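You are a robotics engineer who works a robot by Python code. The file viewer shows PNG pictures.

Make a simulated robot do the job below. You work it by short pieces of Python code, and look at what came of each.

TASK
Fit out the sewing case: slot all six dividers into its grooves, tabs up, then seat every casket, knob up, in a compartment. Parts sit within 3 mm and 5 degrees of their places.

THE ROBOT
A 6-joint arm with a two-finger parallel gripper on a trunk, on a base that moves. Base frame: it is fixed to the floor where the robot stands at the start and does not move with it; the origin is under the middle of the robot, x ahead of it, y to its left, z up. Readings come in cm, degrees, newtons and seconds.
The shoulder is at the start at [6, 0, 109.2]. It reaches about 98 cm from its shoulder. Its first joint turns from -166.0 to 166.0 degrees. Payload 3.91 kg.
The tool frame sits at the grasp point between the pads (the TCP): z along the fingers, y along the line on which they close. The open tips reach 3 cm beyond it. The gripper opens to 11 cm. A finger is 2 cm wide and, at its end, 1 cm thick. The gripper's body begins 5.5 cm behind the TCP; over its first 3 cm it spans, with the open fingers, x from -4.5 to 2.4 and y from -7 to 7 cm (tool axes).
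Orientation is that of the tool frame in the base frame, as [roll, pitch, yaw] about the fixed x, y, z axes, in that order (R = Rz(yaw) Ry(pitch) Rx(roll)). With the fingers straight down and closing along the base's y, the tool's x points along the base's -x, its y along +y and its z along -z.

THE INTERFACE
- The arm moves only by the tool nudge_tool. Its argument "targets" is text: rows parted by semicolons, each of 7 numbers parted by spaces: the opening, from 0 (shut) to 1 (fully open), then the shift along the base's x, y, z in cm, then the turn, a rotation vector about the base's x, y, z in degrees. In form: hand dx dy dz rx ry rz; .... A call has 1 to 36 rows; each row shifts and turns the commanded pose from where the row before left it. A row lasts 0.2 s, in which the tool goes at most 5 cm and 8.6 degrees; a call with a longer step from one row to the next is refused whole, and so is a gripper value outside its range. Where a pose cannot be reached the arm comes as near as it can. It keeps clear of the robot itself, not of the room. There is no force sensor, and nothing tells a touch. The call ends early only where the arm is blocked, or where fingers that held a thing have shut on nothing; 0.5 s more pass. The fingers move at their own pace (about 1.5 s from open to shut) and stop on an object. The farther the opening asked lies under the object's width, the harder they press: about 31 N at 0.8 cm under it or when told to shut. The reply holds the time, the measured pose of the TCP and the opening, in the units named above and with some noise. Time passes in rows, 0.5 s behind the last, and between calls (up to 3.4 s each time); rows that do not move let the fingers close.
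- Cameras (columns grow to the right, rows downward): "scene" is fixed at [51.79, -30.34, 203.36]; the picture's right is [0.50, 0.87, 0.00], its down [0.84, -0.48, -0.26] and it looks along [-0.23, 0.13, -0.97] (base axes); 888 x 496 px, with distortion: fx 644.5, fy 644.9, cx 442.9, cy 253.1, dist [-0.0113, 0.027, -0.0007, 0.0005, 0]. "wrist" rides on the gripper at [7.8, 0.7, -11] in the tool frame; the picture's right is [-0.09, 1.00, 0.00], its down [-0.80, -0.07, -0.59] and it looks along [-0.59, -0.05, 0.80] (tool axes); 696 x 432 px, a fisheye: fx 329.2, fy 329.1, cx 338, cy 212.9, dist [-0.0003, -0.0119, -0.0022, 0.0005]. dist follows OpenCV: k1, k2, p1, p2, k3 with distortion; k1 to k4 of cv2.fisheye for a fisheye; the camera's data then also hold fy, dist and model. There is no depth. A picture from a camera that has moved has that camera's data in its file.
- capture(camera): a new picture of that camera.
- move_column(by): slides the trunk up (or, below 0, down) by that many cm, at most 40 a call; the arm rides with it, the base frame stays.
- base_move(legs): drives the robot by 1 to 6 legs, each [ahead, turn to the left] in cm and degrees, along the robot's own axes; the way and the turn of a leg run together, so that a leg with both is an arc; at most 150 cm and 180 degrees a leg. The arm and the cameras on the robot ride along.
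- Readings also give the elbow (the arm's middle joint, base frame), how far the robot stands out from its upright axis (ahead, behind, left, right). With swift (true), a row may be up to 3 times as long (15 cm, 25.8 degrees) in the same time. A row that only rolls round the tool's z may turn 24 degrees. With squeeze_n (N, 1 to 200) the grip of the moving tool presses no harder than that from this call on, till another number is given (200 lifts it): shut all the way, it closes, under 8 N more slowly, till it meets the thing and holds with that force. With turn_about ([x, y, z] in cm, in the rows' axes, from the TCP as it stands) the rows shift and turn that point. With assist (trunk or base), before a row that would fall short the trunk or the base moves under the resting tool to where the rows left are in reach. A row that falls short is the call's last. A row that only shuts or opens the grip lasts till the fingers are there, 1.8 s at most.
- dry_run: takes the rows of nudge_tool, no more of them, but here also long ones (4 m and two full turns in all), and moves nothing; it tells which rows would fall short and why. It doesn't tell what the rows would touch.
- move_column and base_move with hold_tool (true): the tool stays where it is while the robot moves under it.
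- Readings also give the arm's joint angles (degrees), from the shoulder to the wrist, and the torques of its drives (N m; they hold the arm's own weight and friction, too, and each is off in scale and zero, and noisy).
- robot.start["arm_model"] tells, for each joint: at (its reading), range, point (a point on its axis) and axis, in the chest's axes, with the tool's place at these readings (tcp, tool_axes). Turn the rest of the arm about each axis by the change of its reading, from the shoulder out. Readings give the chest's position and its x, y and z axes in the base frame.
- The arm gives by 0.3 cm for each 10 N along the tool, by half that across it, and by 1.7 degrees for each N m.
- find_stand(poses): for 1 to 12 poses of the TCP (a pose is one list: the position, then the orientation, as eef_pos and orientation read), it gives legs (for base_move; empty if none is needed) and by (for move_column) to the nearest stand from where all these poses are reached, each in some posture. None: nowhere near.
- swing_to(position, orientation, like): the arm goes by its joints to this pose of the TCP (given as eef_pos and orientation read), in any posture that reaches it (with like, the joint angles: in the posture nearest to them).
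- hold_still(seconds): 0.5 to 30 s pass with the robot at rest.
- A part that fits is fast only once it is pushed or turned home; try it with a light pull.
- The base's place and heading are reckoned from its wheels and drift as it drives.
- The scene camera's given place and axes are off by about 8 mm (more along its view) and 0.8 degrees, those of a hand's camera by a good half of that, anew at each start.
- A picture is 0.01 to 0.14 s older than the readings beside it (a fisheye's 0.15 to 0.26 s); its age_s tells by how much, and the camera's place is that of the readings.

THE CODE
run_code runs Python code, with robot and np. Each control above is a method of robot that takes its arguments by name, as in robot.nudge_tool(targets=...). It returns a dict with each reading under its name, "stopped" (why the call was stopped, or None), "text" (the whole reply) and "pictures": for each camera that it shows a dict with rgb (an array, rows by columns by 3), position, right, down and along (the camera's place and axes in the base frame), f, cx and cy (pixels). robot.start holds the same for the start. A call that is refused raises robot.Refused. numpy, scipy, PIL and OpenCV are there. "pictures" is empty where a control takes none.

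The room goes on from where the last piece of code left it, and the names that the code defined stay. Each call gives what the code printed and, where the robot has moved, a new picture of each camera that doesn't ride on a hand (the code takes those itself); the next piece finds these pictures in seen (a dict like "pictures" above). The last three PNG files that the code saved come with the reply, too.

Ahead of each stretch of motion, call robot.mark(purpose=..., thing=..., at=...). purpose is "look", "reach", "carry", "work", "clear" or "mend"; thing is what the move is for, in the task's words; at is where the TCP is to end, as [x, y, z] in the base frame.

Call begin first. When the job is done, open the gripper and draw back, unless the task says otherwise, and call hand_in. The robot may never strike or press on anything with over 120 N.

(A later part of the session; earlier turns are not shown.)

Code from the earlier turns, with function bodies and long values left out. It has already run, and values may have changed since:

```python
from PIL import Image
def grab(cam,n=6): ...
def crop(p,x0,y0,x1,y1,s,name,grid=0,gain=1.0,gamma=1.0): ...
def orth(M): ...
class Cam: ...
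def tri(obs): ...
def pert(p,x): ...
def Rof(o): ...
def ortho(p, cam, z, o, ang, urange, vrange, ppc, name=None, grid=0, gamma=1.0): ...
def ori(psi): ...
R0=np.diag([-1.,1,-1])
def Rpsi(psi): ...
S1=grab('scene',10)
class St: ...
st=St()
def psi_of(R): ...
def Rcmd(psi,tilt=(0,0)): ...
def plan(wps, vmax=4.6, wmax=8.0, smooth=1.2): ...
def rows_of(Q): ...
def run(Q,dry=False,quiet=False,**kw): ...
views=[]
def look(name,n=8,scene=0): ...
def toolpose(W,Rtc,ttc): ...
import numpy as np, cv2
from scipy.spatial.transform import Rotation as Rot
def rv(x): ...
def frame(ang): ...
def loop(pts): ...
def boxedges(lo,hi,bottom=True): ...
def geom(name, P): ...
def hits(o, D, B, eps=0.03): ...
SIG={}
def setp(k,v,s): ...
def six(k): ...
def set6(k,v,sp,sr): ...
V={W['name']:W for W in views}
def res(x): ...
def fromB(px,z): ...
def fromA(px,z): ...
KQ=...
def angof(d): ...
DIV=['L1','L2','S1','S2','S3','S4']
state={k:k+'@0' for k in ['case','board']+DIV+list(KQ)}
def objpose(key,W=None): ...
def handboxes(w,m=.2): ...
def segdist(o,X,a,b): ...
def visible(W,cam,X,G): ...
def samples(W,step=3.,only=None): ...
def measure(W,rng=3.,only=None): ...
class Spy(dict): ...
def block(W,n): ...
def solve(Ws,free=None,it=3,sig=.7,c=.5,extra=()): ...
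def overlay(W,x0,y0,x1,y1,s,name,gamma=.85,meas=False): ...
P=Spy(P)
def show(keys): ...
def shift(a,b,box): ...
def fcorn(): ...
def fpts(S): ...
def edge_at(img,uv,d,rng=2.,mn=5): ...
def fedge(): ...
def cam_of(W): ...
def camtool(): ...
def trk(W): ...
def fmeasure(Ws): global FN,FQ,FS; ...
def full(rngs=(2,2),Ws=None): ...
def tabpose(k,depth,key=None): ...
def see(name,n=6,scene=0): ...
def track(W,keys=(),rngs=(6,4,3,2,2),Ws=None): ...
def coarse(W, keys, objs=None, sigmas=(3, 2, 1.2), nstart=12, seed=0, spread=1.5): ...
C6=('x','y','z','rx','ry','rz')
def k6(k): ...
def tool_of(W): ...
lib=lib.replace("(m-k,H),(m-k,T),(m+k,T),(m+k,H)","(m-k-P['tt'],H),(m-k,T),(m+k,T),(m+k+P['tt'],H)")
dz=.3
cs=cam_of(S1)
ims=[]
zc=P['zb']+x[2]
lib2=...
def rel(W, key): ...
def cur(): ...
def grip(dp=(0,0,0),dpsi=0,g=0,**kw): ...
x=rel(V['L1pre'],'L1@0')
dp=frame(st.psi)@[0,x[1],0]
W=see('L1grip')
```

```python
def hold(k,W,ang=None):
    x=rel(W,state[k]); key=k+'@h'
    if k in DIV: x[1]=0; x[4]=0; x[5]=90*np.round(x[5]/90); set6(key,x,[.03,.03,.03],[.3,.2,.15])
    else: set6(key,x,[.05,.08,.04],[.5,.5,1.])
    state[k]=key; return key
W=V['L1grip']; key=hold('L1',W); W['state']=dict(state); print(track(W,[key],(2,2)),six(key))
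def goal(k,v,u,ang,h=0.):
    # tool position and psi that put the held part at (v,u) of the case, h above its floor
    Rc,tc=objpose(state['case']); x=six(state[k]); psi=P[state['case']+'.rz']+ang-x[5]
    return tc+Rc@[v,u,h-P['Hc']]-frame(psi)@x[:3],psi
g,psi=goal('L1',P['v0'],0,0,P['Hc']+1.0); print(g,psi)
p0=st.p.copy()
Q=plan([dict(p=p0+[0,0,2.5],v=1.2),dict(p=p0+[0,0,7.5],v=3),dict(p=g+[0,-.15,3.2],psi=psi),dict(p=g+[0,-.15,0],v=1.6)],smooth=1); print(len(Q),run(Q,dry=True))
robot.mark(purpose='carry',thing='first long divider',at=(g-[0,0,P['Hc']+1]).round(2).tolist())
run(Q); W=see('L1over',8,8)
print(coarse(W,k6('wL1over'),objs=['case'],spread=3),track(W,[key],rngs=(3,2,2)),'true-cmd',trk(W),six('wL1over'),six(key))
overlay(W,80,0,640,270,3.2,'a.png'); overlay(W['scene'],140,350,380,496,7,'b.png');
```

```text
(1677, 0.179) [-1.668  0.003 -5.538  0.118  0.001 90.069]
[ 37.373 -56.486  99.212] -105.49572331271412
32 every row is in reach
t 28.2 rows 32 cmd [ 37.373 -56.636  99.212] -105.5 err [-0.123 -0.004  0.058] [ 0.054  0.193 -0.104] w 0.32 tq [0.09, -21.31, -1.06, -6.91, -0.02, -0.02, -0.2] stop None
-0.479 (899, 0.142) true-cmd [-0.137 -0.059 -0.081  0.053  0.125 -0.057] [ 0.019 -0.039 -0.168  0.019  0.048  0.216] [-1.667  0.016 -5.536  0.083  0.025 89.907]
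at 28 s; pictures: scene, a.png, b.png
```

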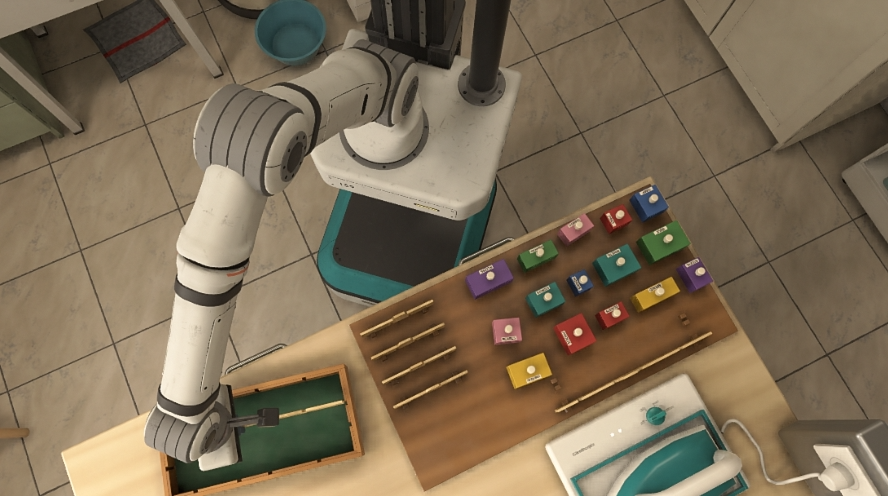

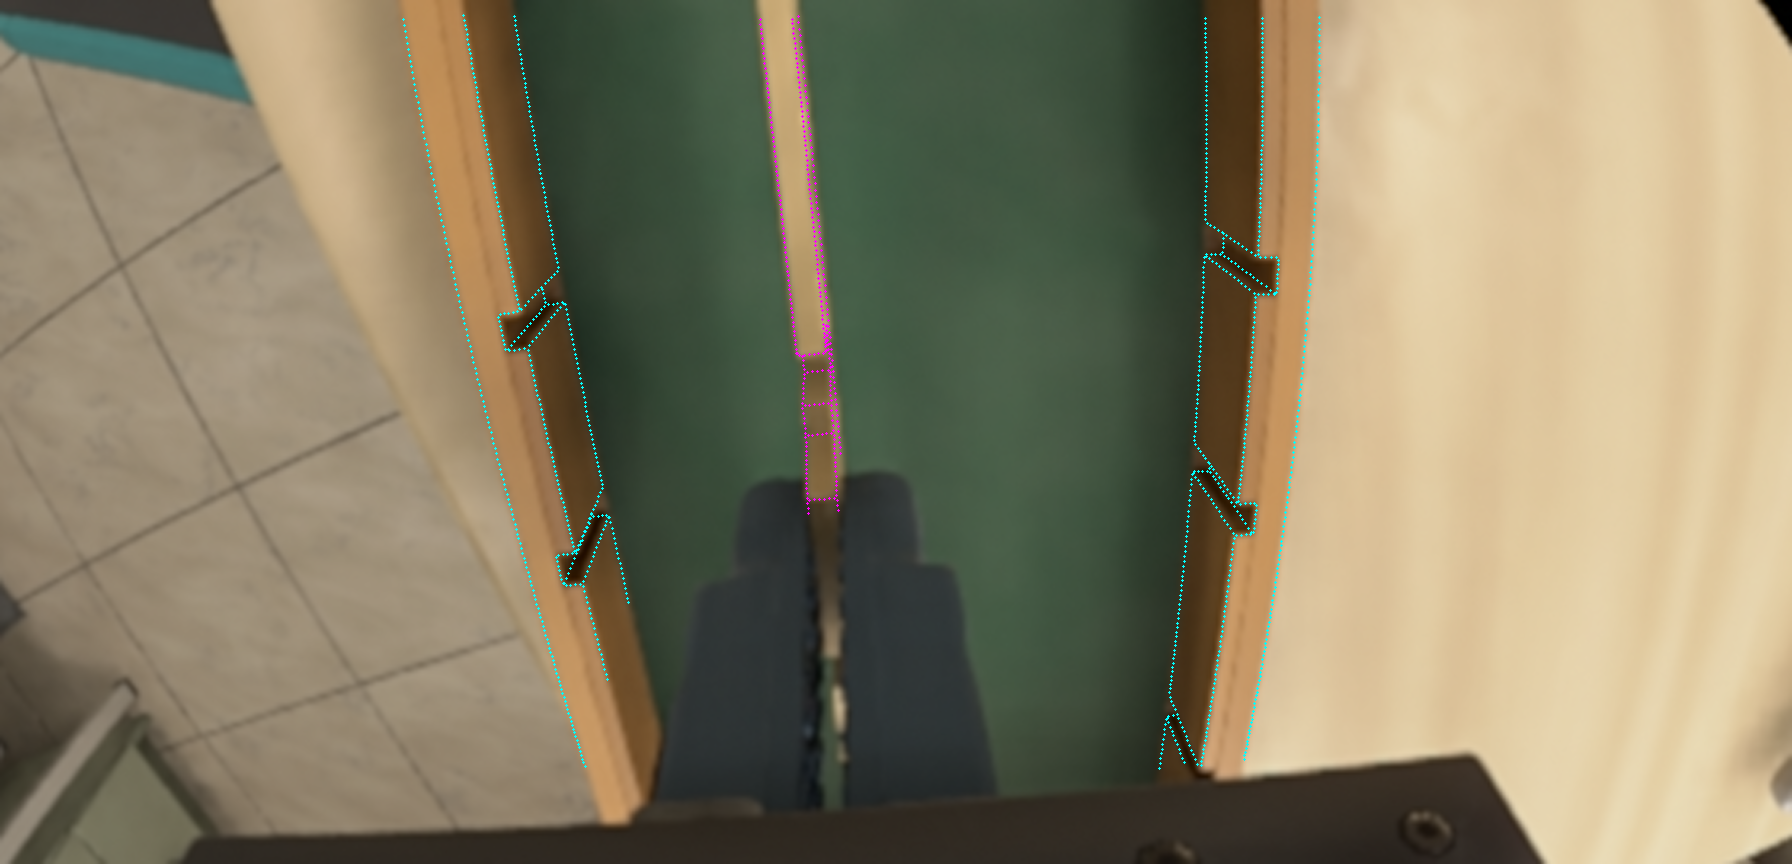

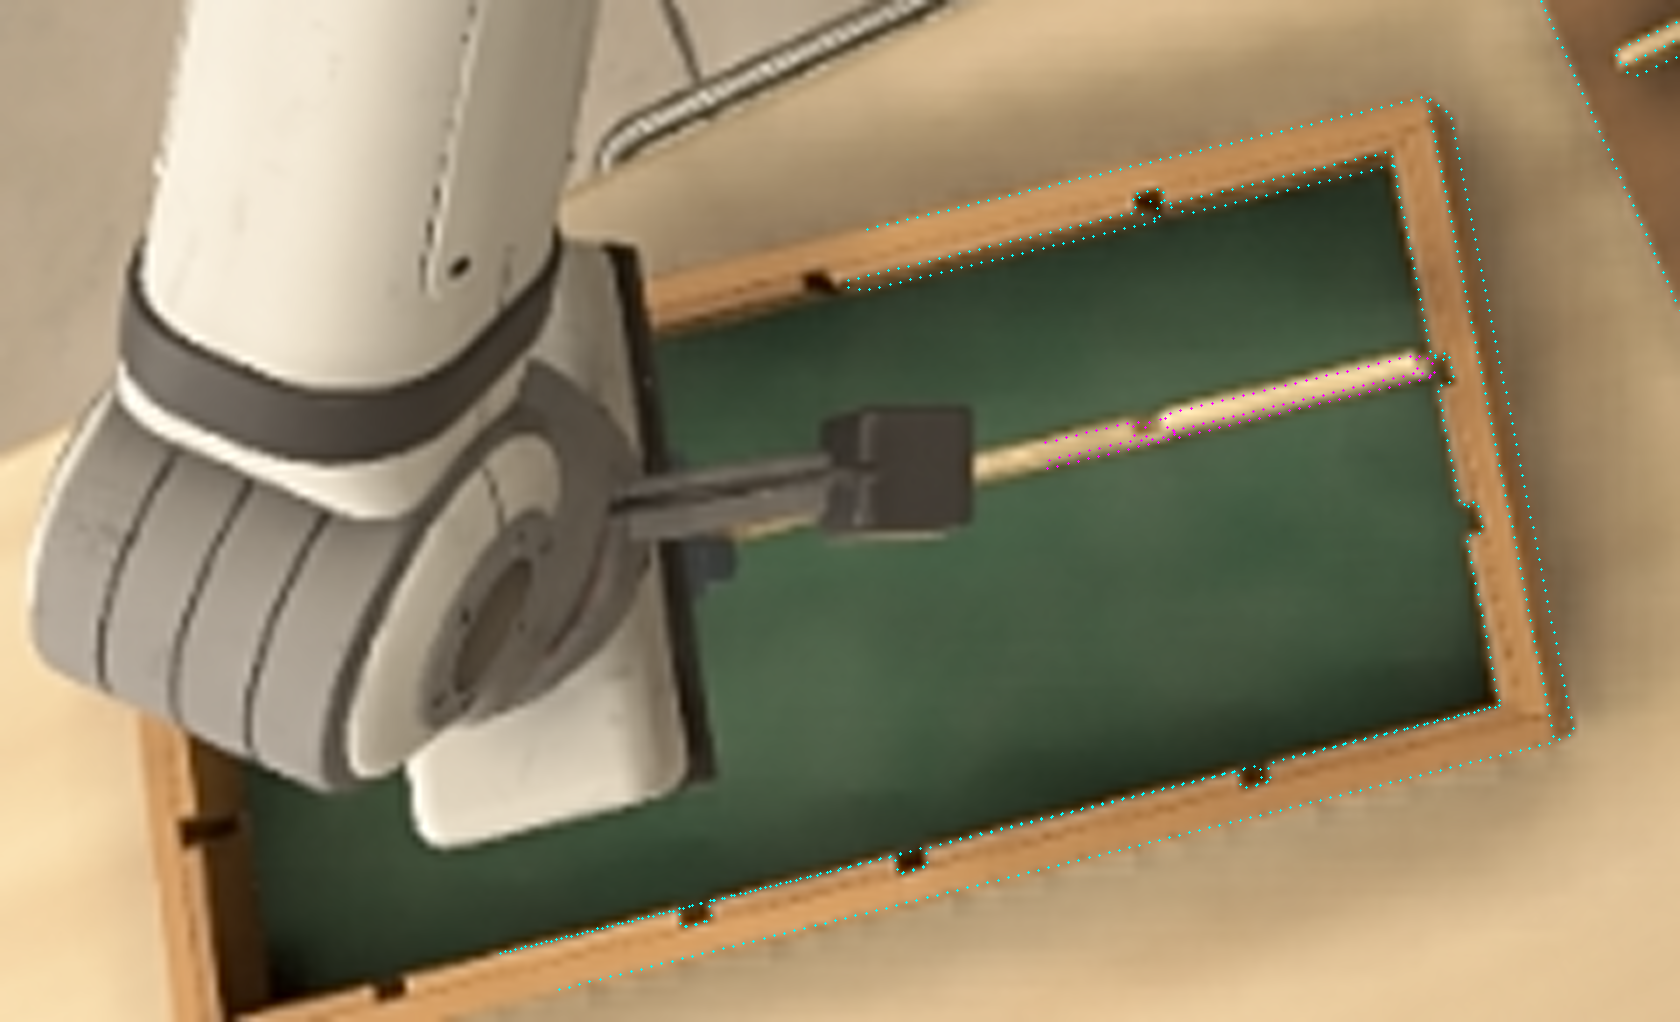

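```python
lib2=lib2.replace("            if close.any():\n","            if n in DIV and fish and (abs(dn)<4.2).any() and W['name'] not in('start','A'): continue\n            if close.any():\n")
exec(lib2)
def incase(W,k):
    Rc,tc=objpose(W['state']['case']); Ro,to=objpose(W['state'][k],W); Rl=Rc.T@Ro; a=np.degrees(np.arctan2(Rl[1,0],Rl[0,0]))
    return np.r_[Rc.T@(to-tc)+[0,0,P['Hc']],np.degrees(Rot.from_matrix(frame(a).T@Rl).as_rotvec())[:2],a]
W=V['L1over']; print(incase(W,'L1'))
print(full((2.5,2,2))); print(incase(W,'L1'),six('L1@h'))
V['L1over_s']=W['scene']
print(full((2,2))); print(incase(W,'L1'),six('L1@h'))
show([k for k in P if '.' not in k and SIG[k]>0]); print(six('he'),six('case@0'))
for X in views: print(X['name'],six('w'+X['name']),'true-cmd',trk(X))
overlay(W,220,0,500,240,5,'a.png'); overlay(W['scene'],275,385,365,435,18,'b.png');
```

```text
[-1.341 -0.238  3.908  0.101  0.16  -0.219]
(13949, 0.139)
[-1.349 -0.251  3.883  0.13   0.15  -0.153] [-1.667  0.006 -5.536  0.101  0.003 89.985]
(16594, 0.13)
[-1.354 -0.253  3.894  0.207  0.063 -0.093] [-1.663  0.006 -5.535  0.158 -0.01  90.038]
zb 88.967±0.070  Hk 3.390±0.030  kr 0.700±0.001  kh 1.800±0.001  th 0.401±0.004  Hd 2.817±0.032  Ht 1.309±0.013  sw 0.755±0.016  gw 0.711±0.019  gd 0.410±0.010  tw 1.075±0.005  Hc 2.992±0.056  Ho 4.502±0.062  Lto -0.004±0.008  Sto -0.009±0.038  Ltab 2.553±0.014  Stab 1.970±0.042  LL 15.149±0.019  SL 6.908±0.020  Lu 14.793±0.030  Lv 6.547±0.013  u0 -11.028±0.039  u1 -4.034±0.022  u2 0.955±0.019  u3 8.957±0.030  v0 -1.257±0.044  v1 2.262±0.044  bb 31.069±0.057  ba 15.541±0.028  fa 0.958±0.006  fo 0.085±0.004  bt 0.600±0.200  tt 0.395±0.011  bw 0.403±0.049  bs 0.062±0.042
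[-0.162 -0.008 -0.306  0.031  0.023  0.357] [ 39.013 -55.173   3.776   0.      0.    -15.449]
start [ 0.008  0.102  0.101 -0.104 -0.066  0.083] true-cmd [-0.031  0.115  0.07  -0.217  0.024  0.019]
A [ 0.009  0.034 -0.027  0.027 -0.097 -0.404] true-cmd [-0.15   0.24   0.066 -0.35   0.184 -0.375]
B [-0.176 -0.066 -0.096 -0.135  0.129  0.044] true-cmd [-0.257  0.026  0.037 -0.108  0.13  -0.242]
C [-0.078 -0.004  0.065 -0.022 -0.069  0.08 ] true-cmd [-0.016  0.151  0.038 -0.294 -0.06  -0.012]
L1pre [ 0.124 -0.087  0.09   0.051  0.018  0.106] true-cmd [ 0.084  0.169  0.045  0.07  -0.128  0.154]
L1grip [ 0.13   0.03  -0.011  0.026 -0.007  0.089] true-cmd [ 0.082  0.185  0.051  0.097 -0.194 -0.173]
L1over [-0.024 -0.007 -0.121  0.033 -0.02   0.189] true-cmd [-0.179 -0.027 -0.034  0.066  0.057 -0.084]
at 28 s; pictures: a.png, b.png
```

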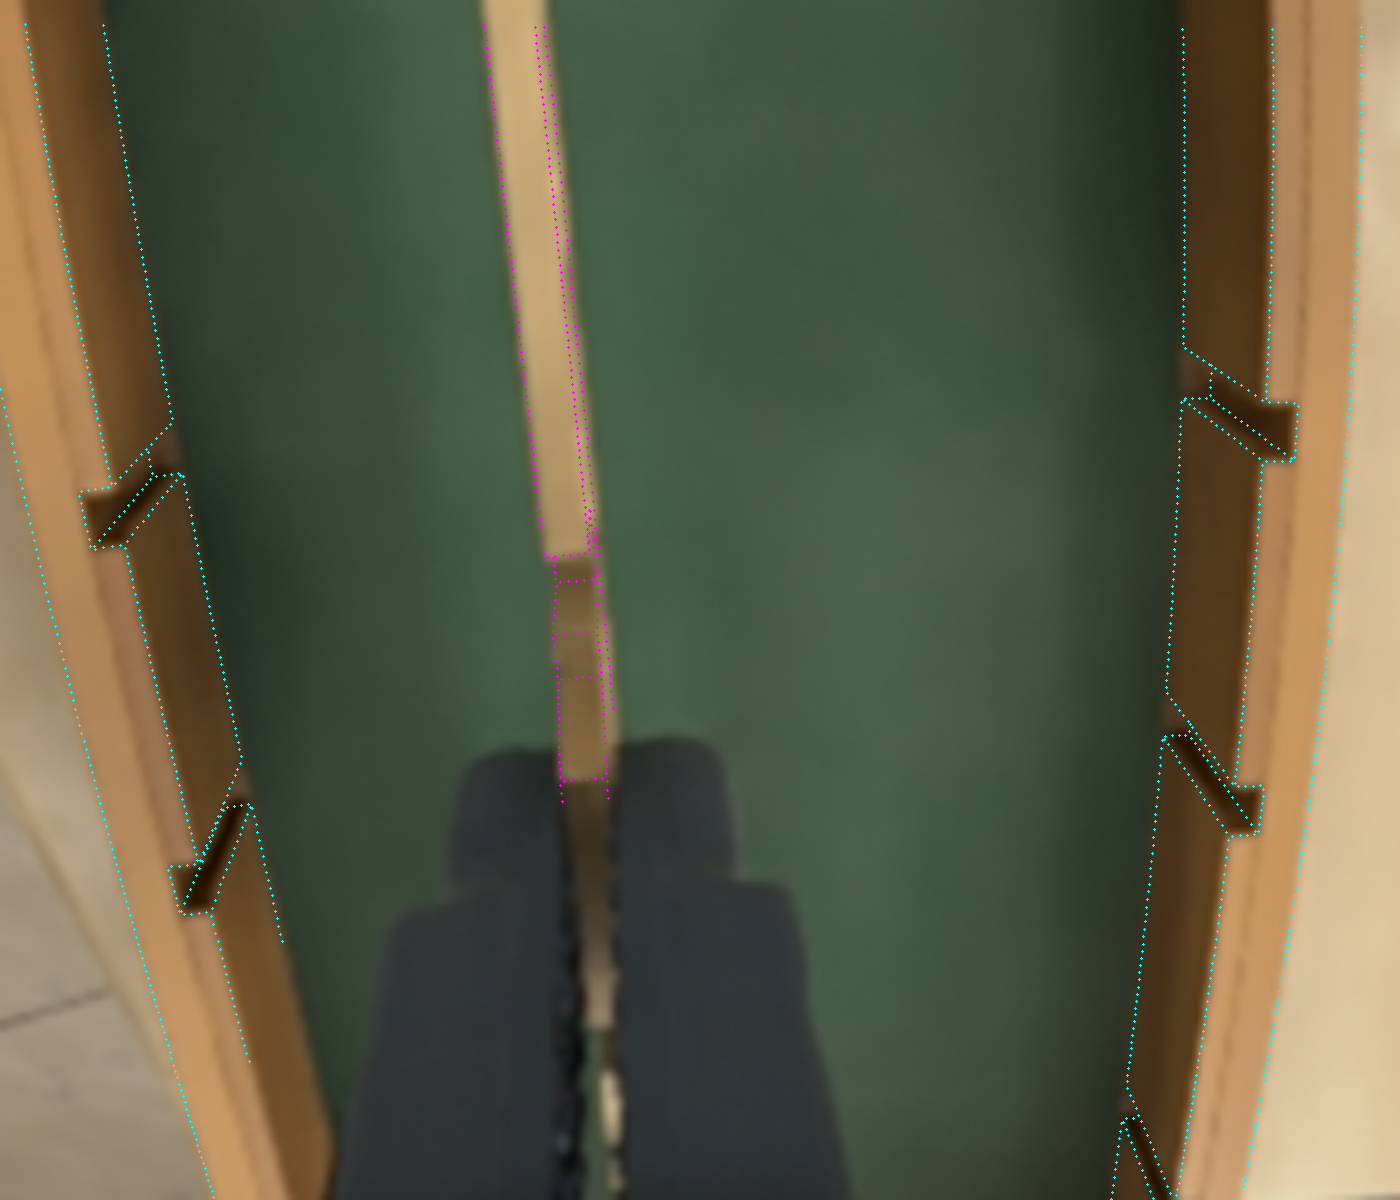

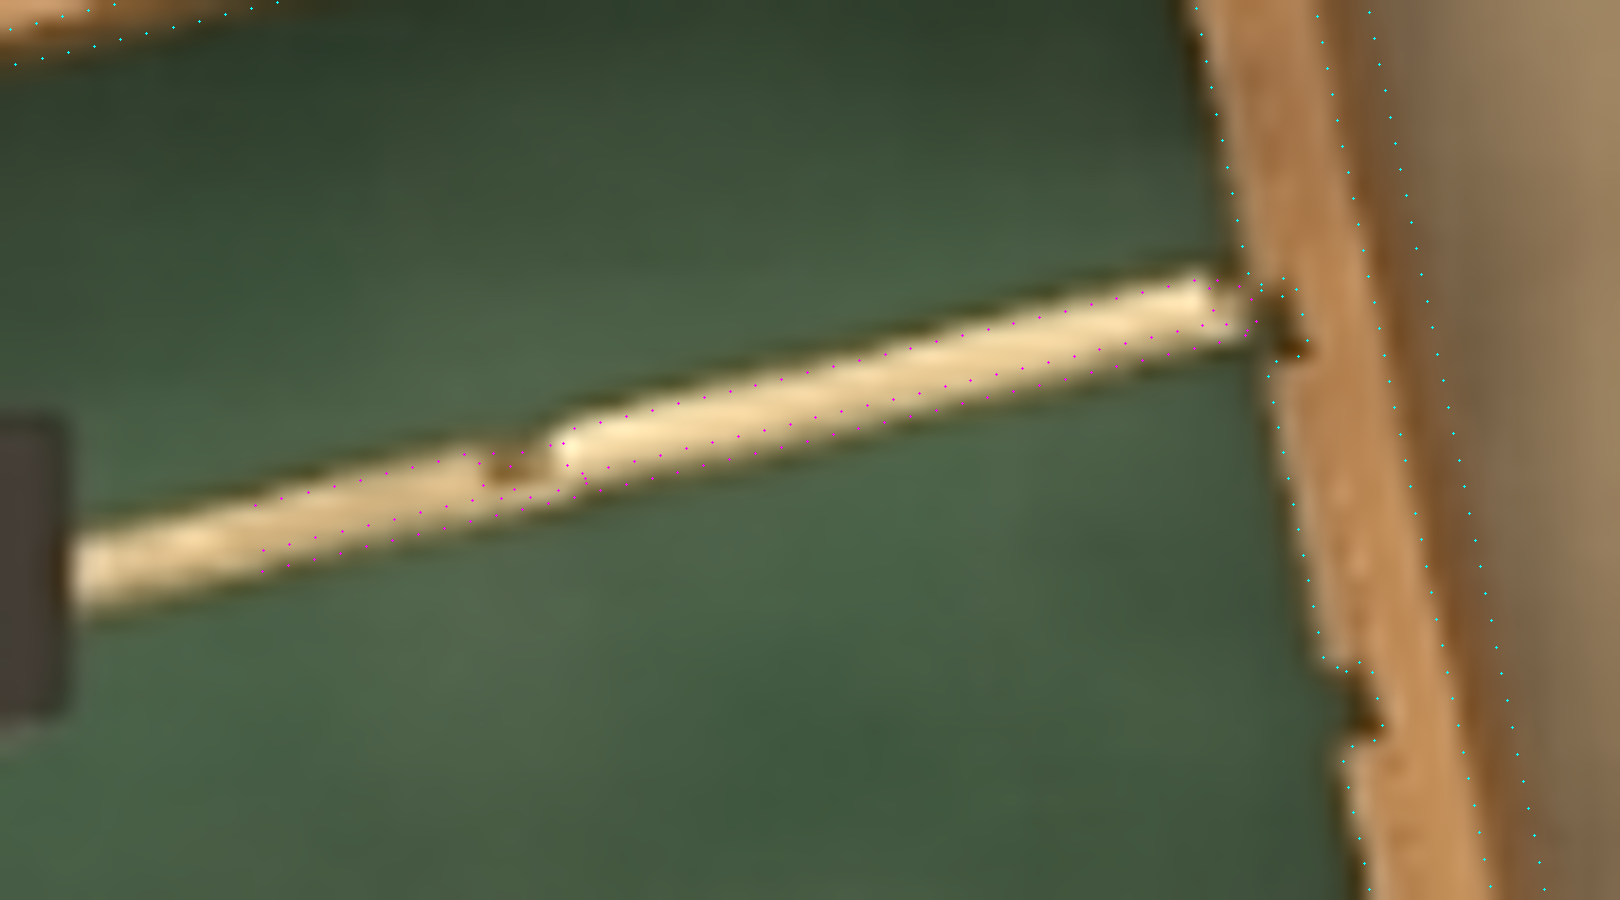

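```python
def Rcase(): return objpose(state['case'])[0]
def step_to(W,k,v,u,h,dpsi=0,n=3,dtilt=(0,0)):
    x=incase(W,k); d=Rcase()@[v-x[0],u-x[1],h-x[2]]; a=cur(); Q=[]
    for i in range(1,n+1):
        f=i/n; fl=min(1,i/max(1,n-1)); q=a.copy(); q[:2]+=d[:2]*fl; q[2]+=d[2]*f; q[3]+=dpsi*fl; q[5:7]+=np.array(dtilt)*fl; Q.append(q)
    return np.array(Q)
def seeheld(name,k,scene=0,prev=None,n=6):
    W=see(name,n,scene); kk=k6('w'+name)
    if prev is not None:   # start from the last view's error
        e=trk(prev); Rw=rv(e[3:])@Rcmd(st.psi,st.tilt); x=np.r_[st.p+e[:3]-W['tt'],np.degrees(Rot.from_matrix(Rw@W['Rt'].T).as_rotvec())]
        for a,b in zip(kk,x): P[a]=b
    sc=coarse(W,kk,objs=[o for o in state if o!=k],spread=1.5,nstart=8); o=track(W,[state[k]] if k else [],rngs=(3,2,2))
    print(name,sc,o,'true-cmd',trk(W),'dw',six('w'+name))
    return W
run(step_to(V['L1over'],'L1',P['v0'],0,P['Hc']+.25,n=2))
W=seeheld('L1rim','L1',6,V['L1over']); print(incase(W,'L1'))
overlay(W,180,0,520,250,4,'a.png'); overlay(W['scene'],275,385,365,435,18,'b.png');
```

```text
t 29.0 rows 2 cmd [ 37.534 -56.418  98.56 ] -105.5 err [-0.164  0.068  0.01 ] [ 0.054  0.193 -0.104] w 0.32 tq [-0.17, -20.9, -0.94, -6.8, -0.04, -0.12, -0.14] stop None
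L1rim -0.48 (842, 0.125) true-cmd [-0.19  -0.04  -0.001  0.102  0.201 -0.068] dw [-0.184 -0.038 -0.173  0.071  0.081  0.131]
[-1.27  -0.014  3.278  0.171  0.255 -0.178]
at 29 s; pictures: scene, a.png, b.png
```

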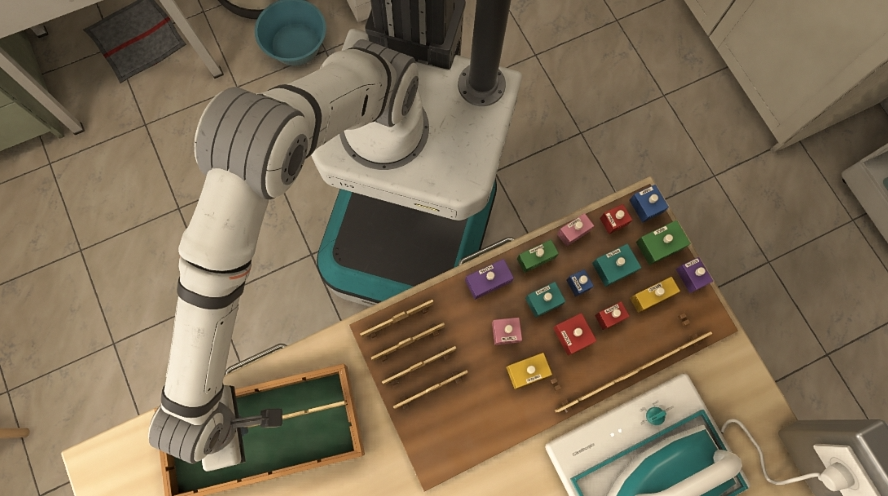

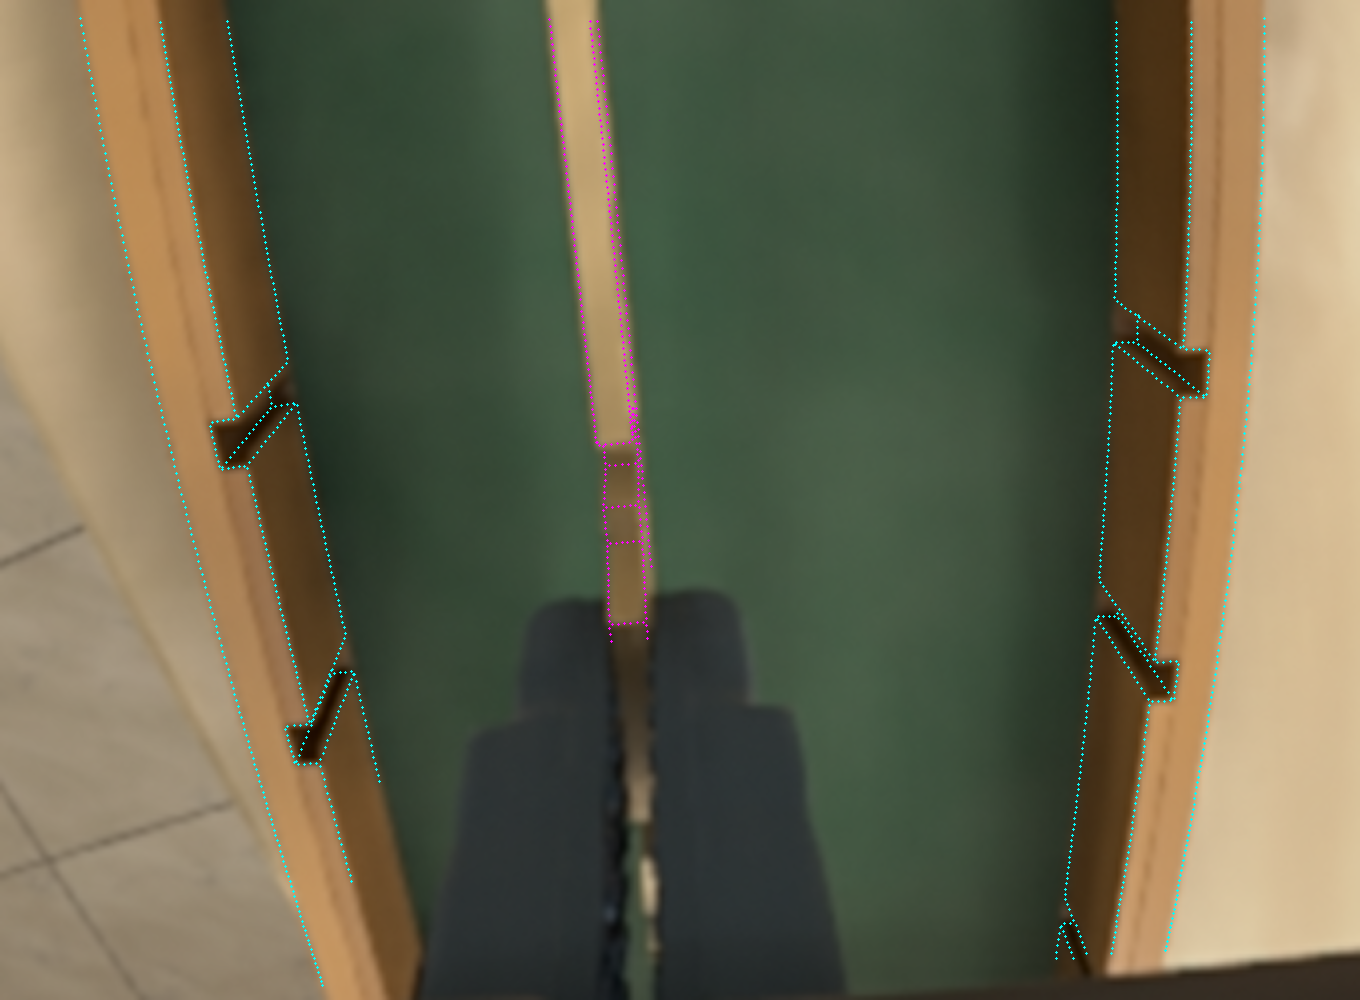

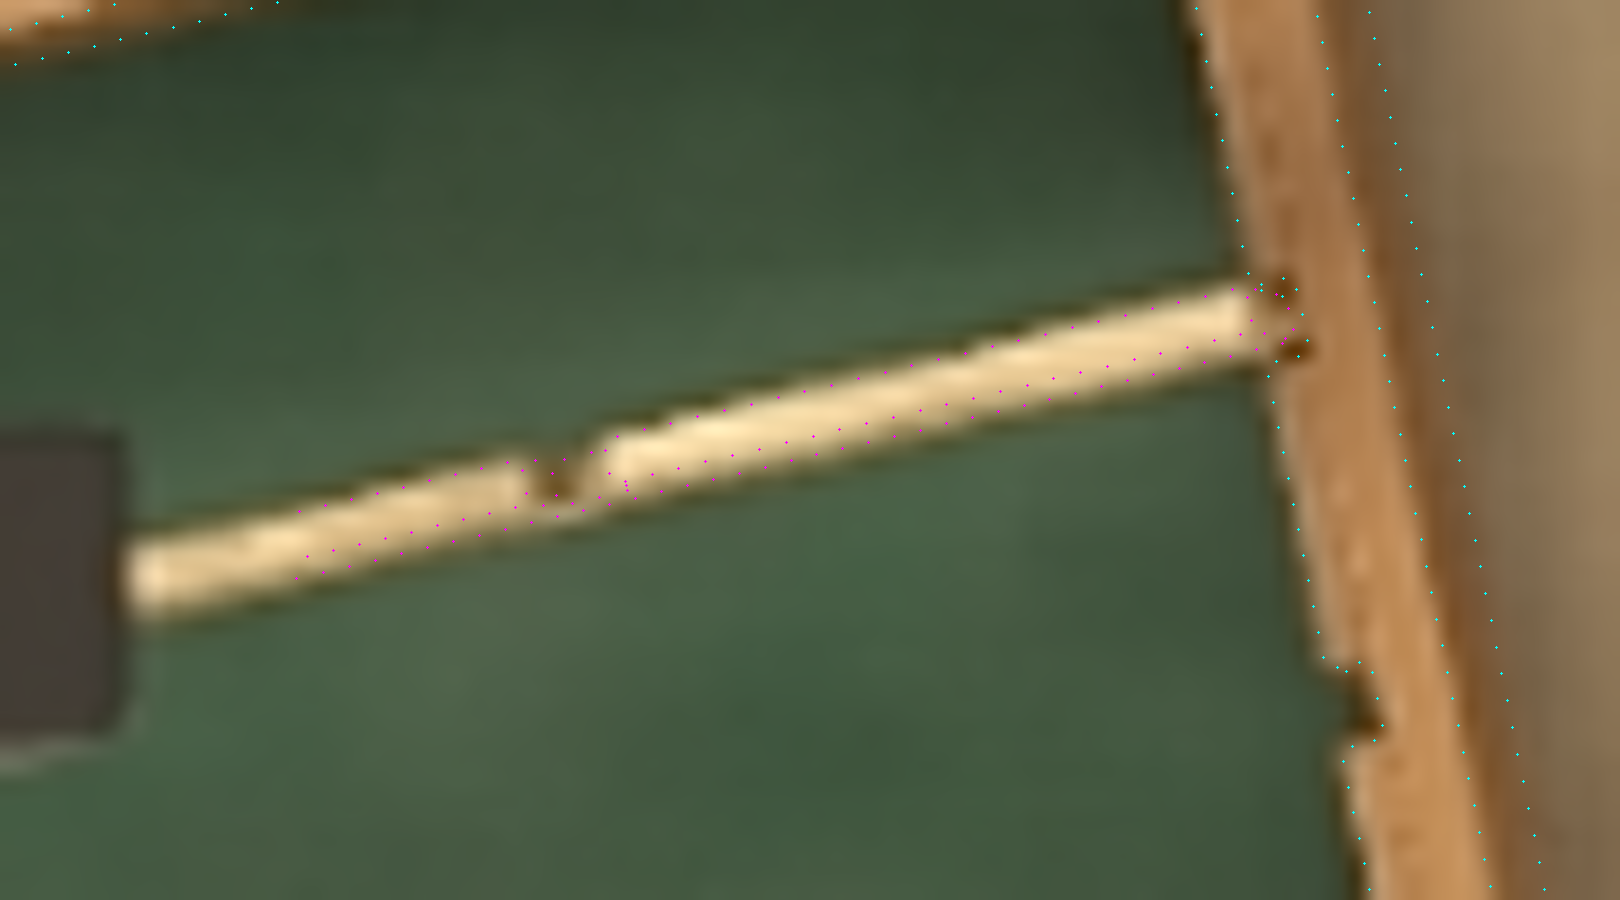

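```python
run(step_to(V['L1rim'],'L1',P['v0'],0,1.8,n=3))
for c,s_ in zip(C6,[.05,.03,.05,1,.2,.15]): SIG['L1@h.'+c]=s_
W=seeheld('L1half','L1',6,V['L1rim']); print(incase(W,'L1'),six('L1@h'))
print(shift(V['L1rim'],W,(322,100,350,130)))
overlay(W,180,0,520,250,4,'a.png'); overlay(W['scene'],275,385,365,435,18,'b.png');
```

```text
t 30.0 rows 3 cmd [ 37.55  -56.408  97.082] -105.5 err [-0.06   0.138  0.098] [ 0.08   0.289 -0.004] w 0.32 tq [0.05, -21.08, -0.96, -6.96, 0.1, -0.28, -0.17] stop None
L1half -0.48 (859, 0.12) true-cmd [-0.144 -0.03   0.177  0.078  0.171 -0.005] dw [-0.138 -0.067  0.073  0.069  0.031  0.27 ]
[-1.222  0.022  1.976  0.174  0.222 -0.076] [-1.666  0.007 -5.532  0.145  0.036 89.977]
[-0.252  0.465  0.055]
at 30 s; pictures: scene, a.png, b.png
```

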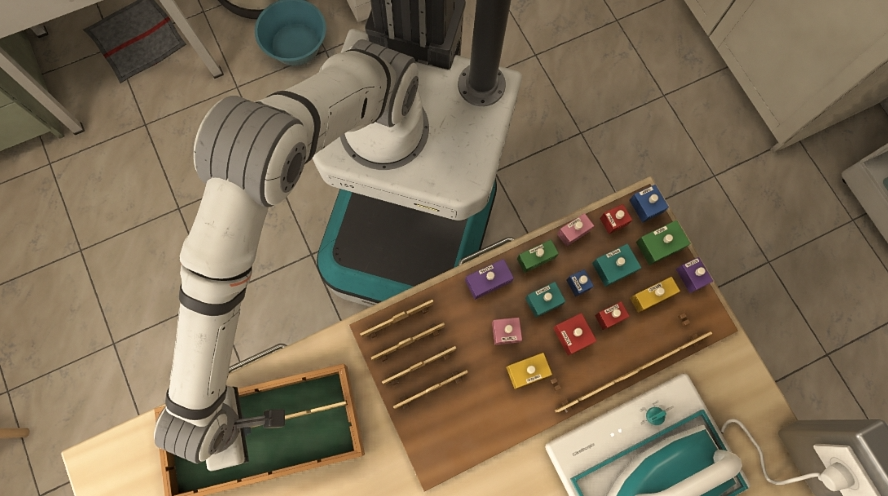

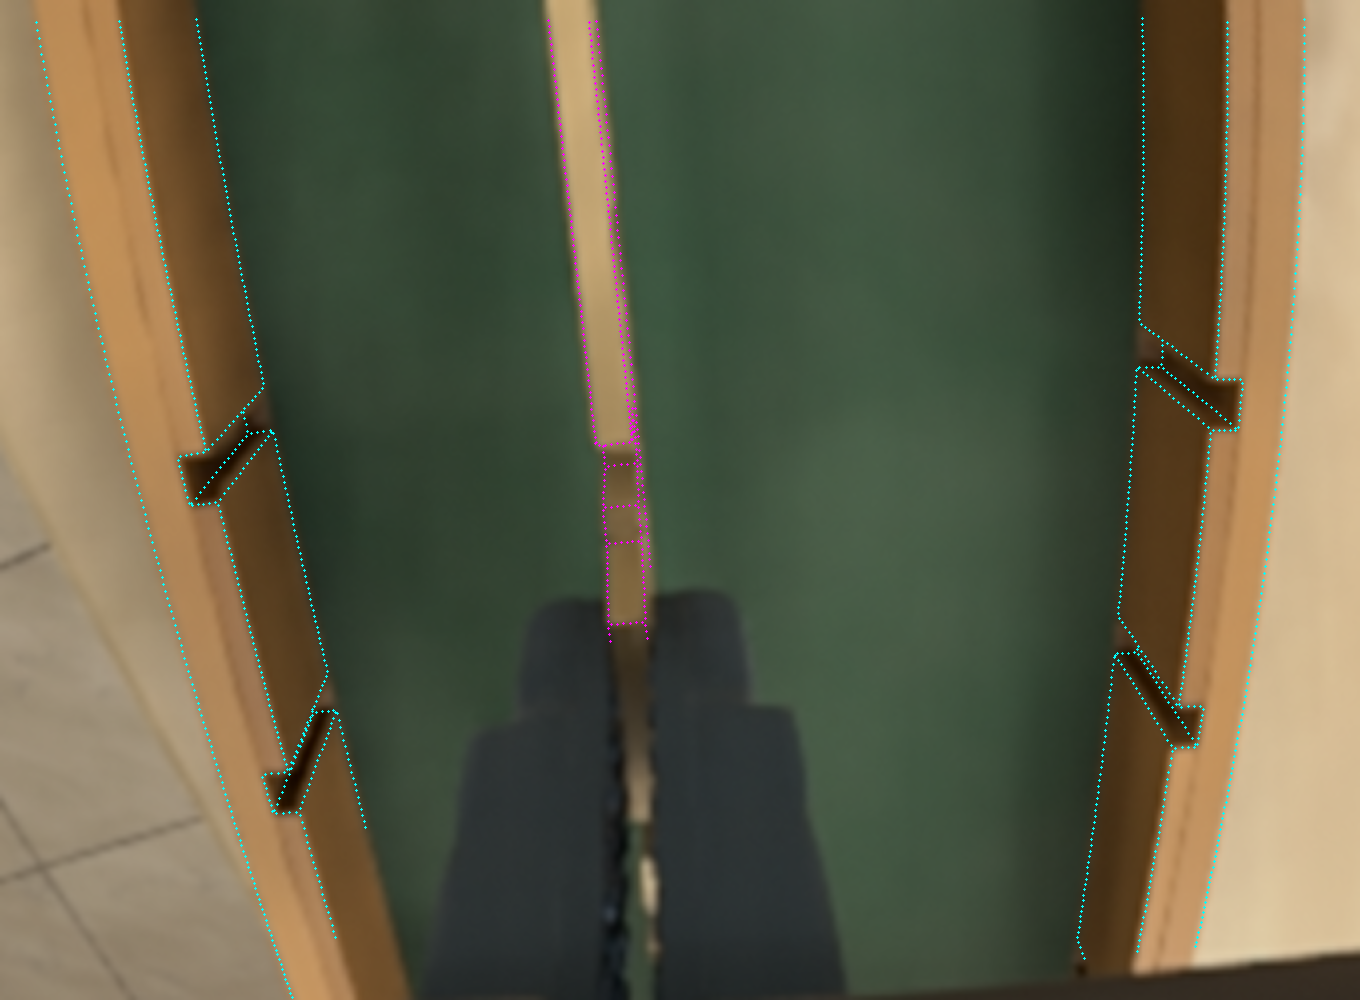

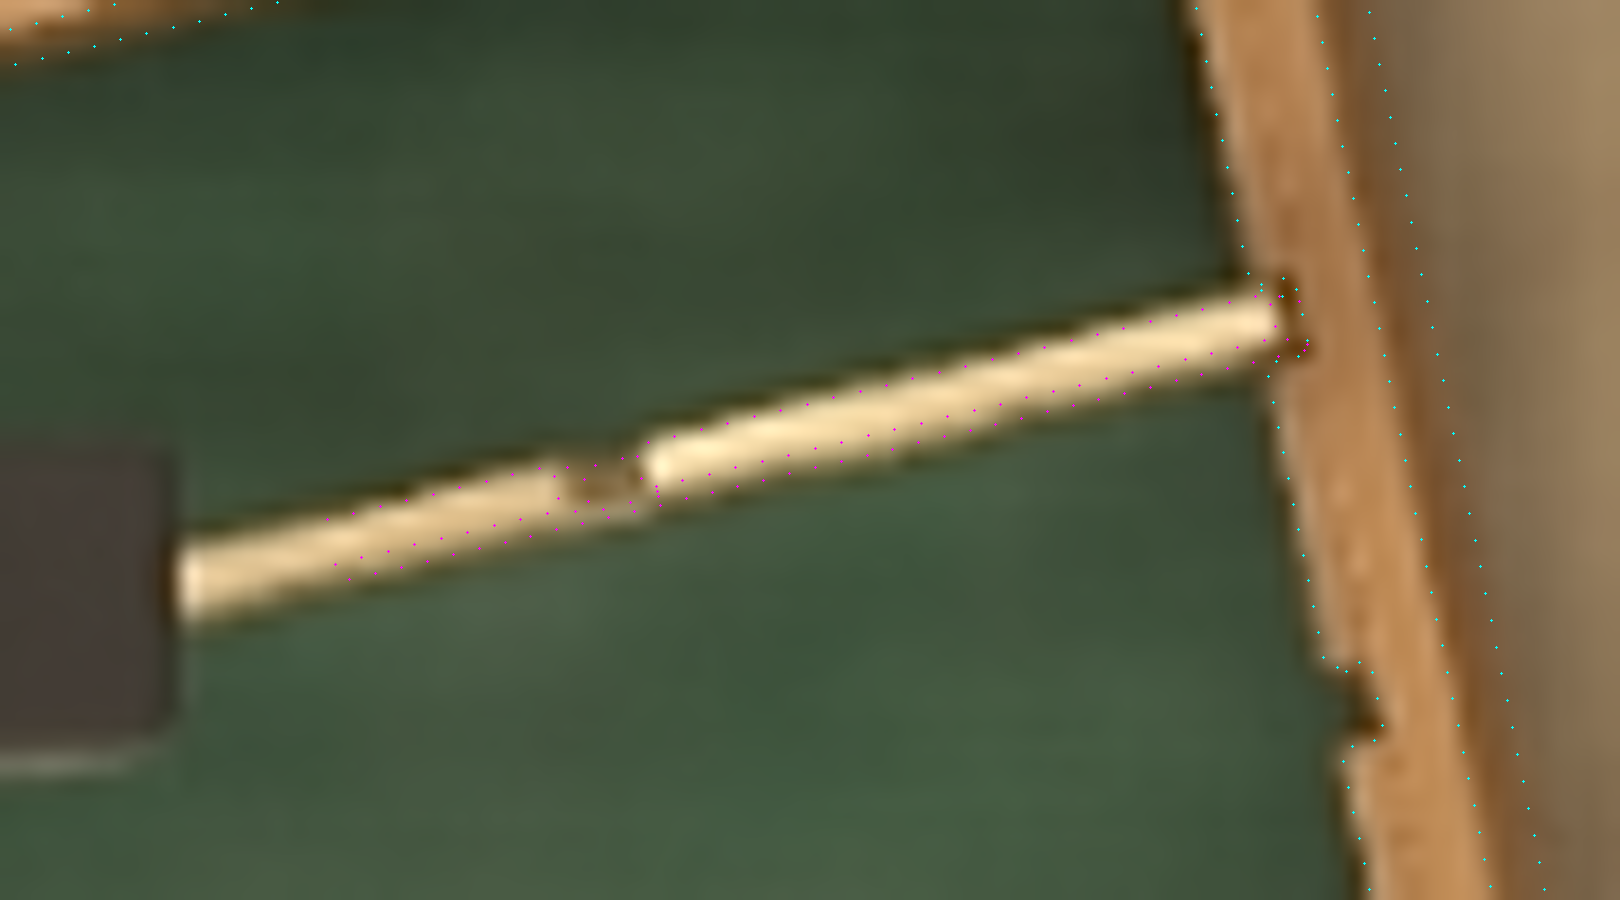

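```python
Q=plan([dict(p=[st.p[0]-.015,st.p[1]-.01,95.33],v=.7)],smooth=1); run(Q)
W=seeheld('L1down','L1',6,V['L1rim']); print(incase(W,'L1'),six('L1@h'))
overlay(W,180,0,520,250,4,'a.png'); overlay(W['scene'],275,385,365,435,18,'b.png');
```

```text
t 31.2 rows 5 cmd [ 37.535 -56.418  95.33 ] -105.5 err [-0.015  0.038  0.15 ] [-0.043  0.219 -0.004] w 0.32 tq [0.29, -19.03, -1.01, -6.16, -0.01, -0.2, -0.06] stop None
L1down -0.488 (877, 0.115) true-cmd [-0.145 -0.047  0.083 -0.021  0.172  0.013] dw [-0.08  -0.026 -0.11   0.082 -0.025  0.157]
[-1.23  -0.02   0.125  0.113  0.206 -0.021] [-1.663  0.005 -5.535  0.179  0.046 90.013]
at 31 s; pictures: scene, a.png, b.png
```

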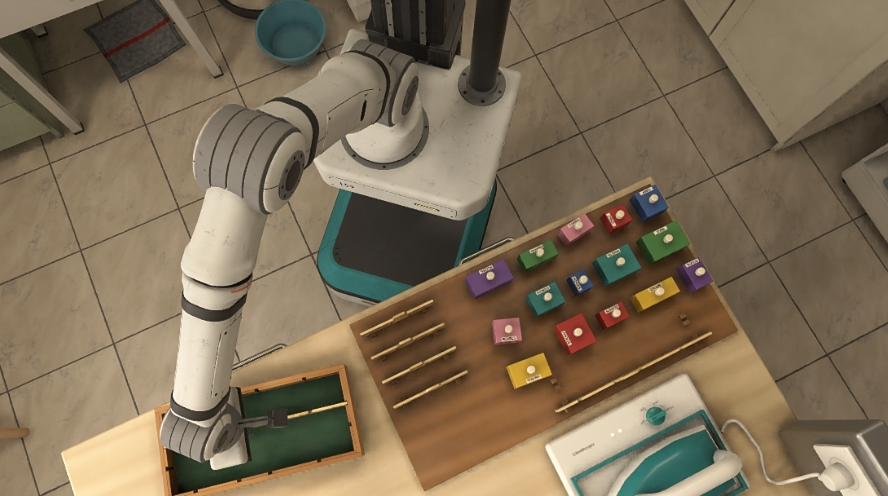

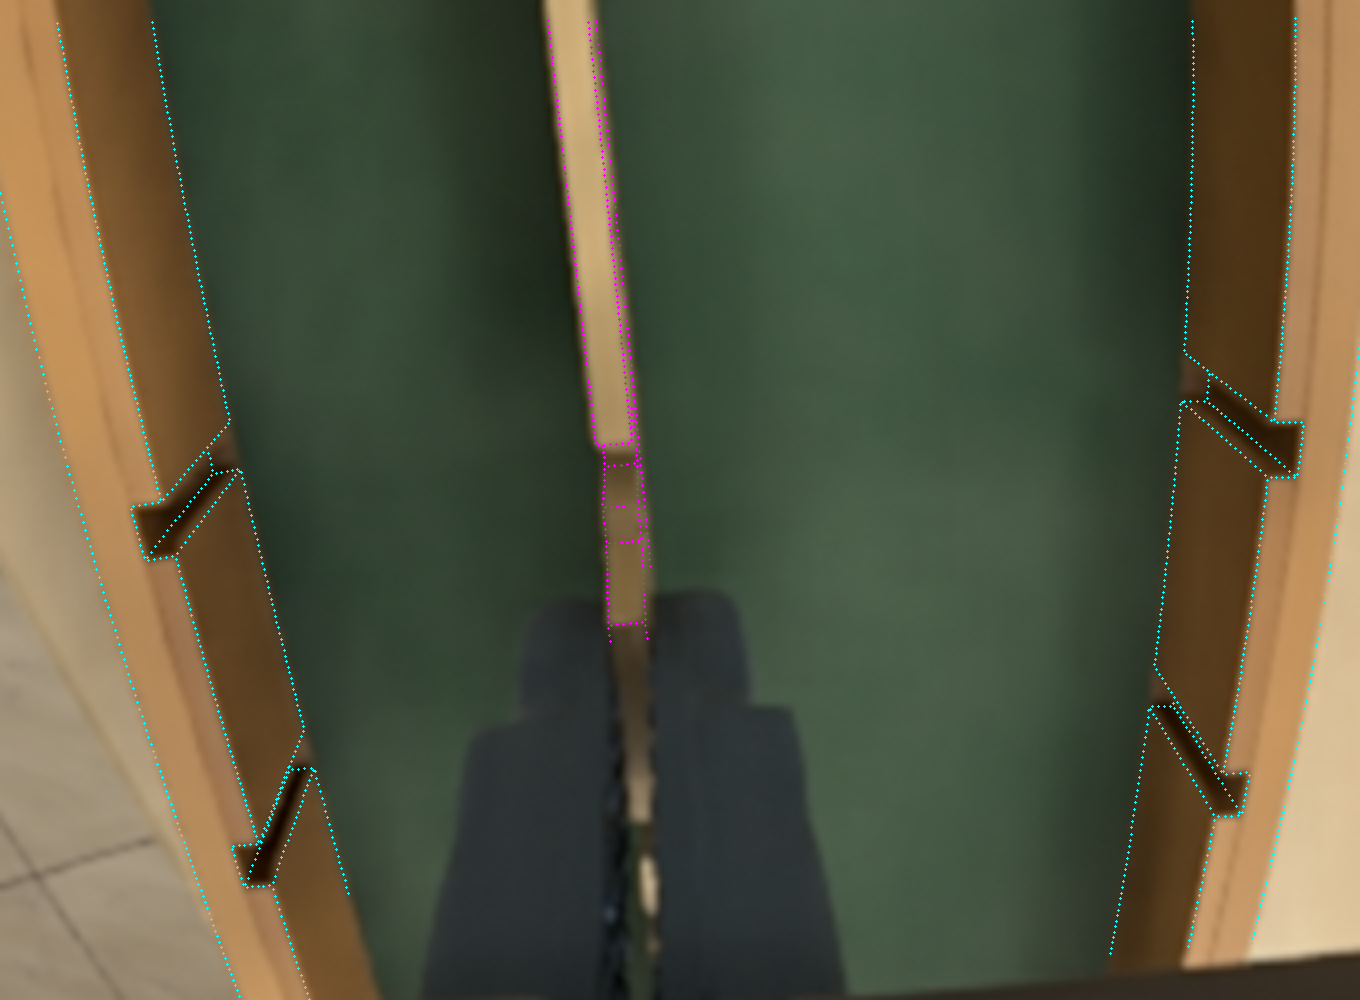

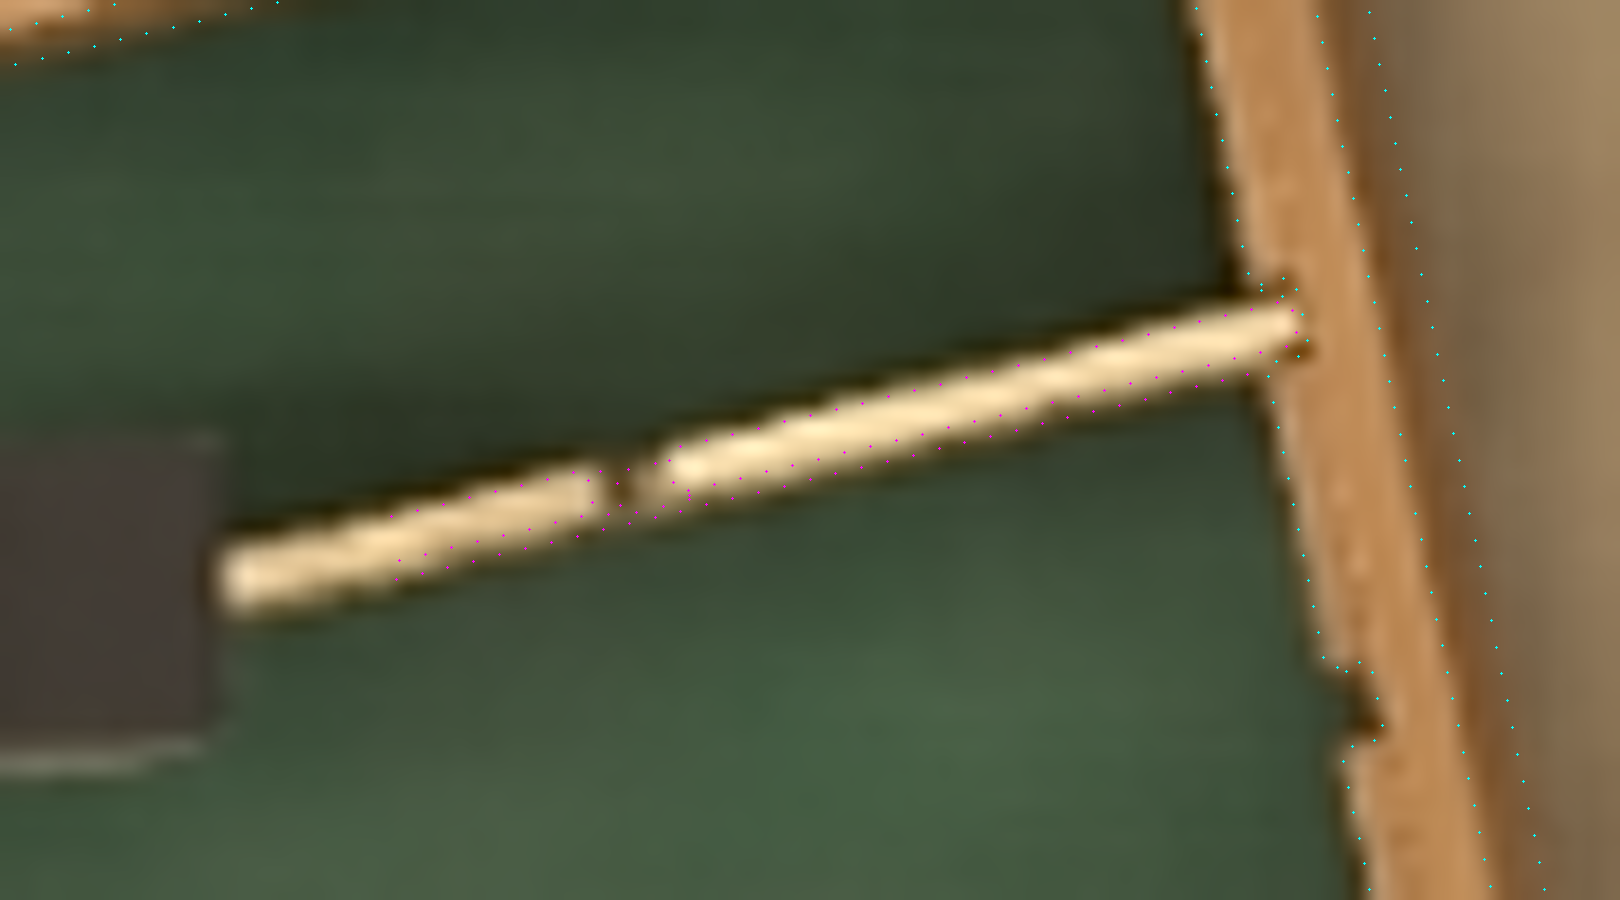

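```python
def placed(k,W):
    x=incase(W,k); key=k+'@c'; x[3]=0; x[4]=0
    if k in DIV: set6(key,x,[.05,.04,.08],[0,.5,.2])
    else: set6(key,x,[.05,.05,.08],[0,0,.7])
    state[k]=key
def release(k,W,g,thing):
    robot.mark(purpose='clear',thing=thing,at=(st.p+[0,0,4]).round(2).tolist())
    a=cur(); a[4]=g; run(np.array([a])); placed(k,W)
def reach(gp,psi,g,thing,up=4.0,over=4.0,bias=(0,0,0),dry=False):
    p0=st.p.copy(); gp=gp-np.array(bias)
    Q=plan([dict(p=p0+[0,0,up],v=2.2),dict(p=gp+[0,0,over],psi=psi,g=g,tilt=(0,0)),dict(p=gp+[0,0,.5],v=1.8),dict(p=gp,v=.6)],smooth=1)
    t=run(Q,dry=True); assert t=='every row is in reach',t
    if dry: return Q
    robot.mark(purpose='reach',thing=thing,at=gp.round(2).tolist()); return run(Q)
release('L1',V['L1down'],.16,'first long divider')
g=tabpose('L2',1.6); psi=P['L2@0.rz']-90; print(g,psi); print(reach(g,psi,.18,'',up=5,over=6,dry=True)[:,:5])
reach(g,psi,.18,'second long divider',up=5,over=6,bias=(0,.12,.03))
W=seeheld('L2pre',None,6); print(rel(W,'L2@0'))
overlay(W,60,0,600,270,3.2,'a.png'); overlay(W['scene'],140,350,380,496,7,'b.png');
```

```text
t 32.0 rows 1 cmd [ 37.535 -56.418  95.33 ] -105.5 err [-0.235  0.018 -0.03 ] [-0.043  0.219 -0.004] w 1.73 tq [-0.15, -21.62, -0.98, -6.59, -0.07, -0.07, -0.14] stop None
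[60.766  3.591 94.492] -93.18392394148292
[[  37.535  -56.418   95.867 -105.496    0.16 ]
 [  37.535  -56.418   97.375 -105.496    0.16 ]
 [  37.711  -55.965   99.255 -105.403    0.16 ]
 [  38.585  -53.707  100.222 -104.939    0.161]
 [  40.097  -49.8    100.348 -104.138    0.162]
 [  41.696  -45.669  100.359 -103.29     0.164]
 [  43.296  -41.538  100.37  -102.443    0.165]
 [  44.895  -37.407  100.381 -101.595    0.166]
 [  46.494  -33.275  100.393 -100.748    0.168]
 [  48.094  -29.144  100.404  -99.9      0.169]
 [  49.693  -25.013  100.415  -99.052    0.17 ]
 [  51.292  -20.881  100.426  -98.205    0.172]
 [  52.892  -16.75   100.437  -97.357    0.173]
 [  54.491  -12.619  100.448  -96.51     0.175]
 [  56.09    -8.487  100.46   -95.662    0.176]
 [  57.689   -4.356  100.471  -94.814    0.177]
 [  59.279   -0.25   100.472  -93.972    0.179]
 [  60.389    2.618   99.949  -93.384    0.18 ]
 [  60.766    3.591   98.626  -93.184    0.18 ]
 [  60.766    3.591   96.893  -93.184    0.18 ]
 [  60.766    3.591   95.423  -93.184    0.18 ]
 [  60.766    3.591   94.648  -93.184    0.18 ]
 [  60.766    3.591   94.492  -93.184    0.18 ]]
t 36.9 rows 23 cmd [60.766  3.471 94.462] -93.18 err [-0.196  0.079  0.058] [-0.194  0.11   0.284] w 2.0 tq [0.09, -23.77, -1.04, -6.76, -0.07, -0.13, -0.18] stop None
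L2pre -0.502 (1217, 0.229) true-cmd [-0.131  0.055  0.191 -0.182  0.217  0.137] dw [-0.007  0.073  0.124  0.014  0.08   0.184]
[-1.631  0.144 -5.681  0.194 -0.032 89.863]
at 37 s; pictures: scene, a.png, b.png
```

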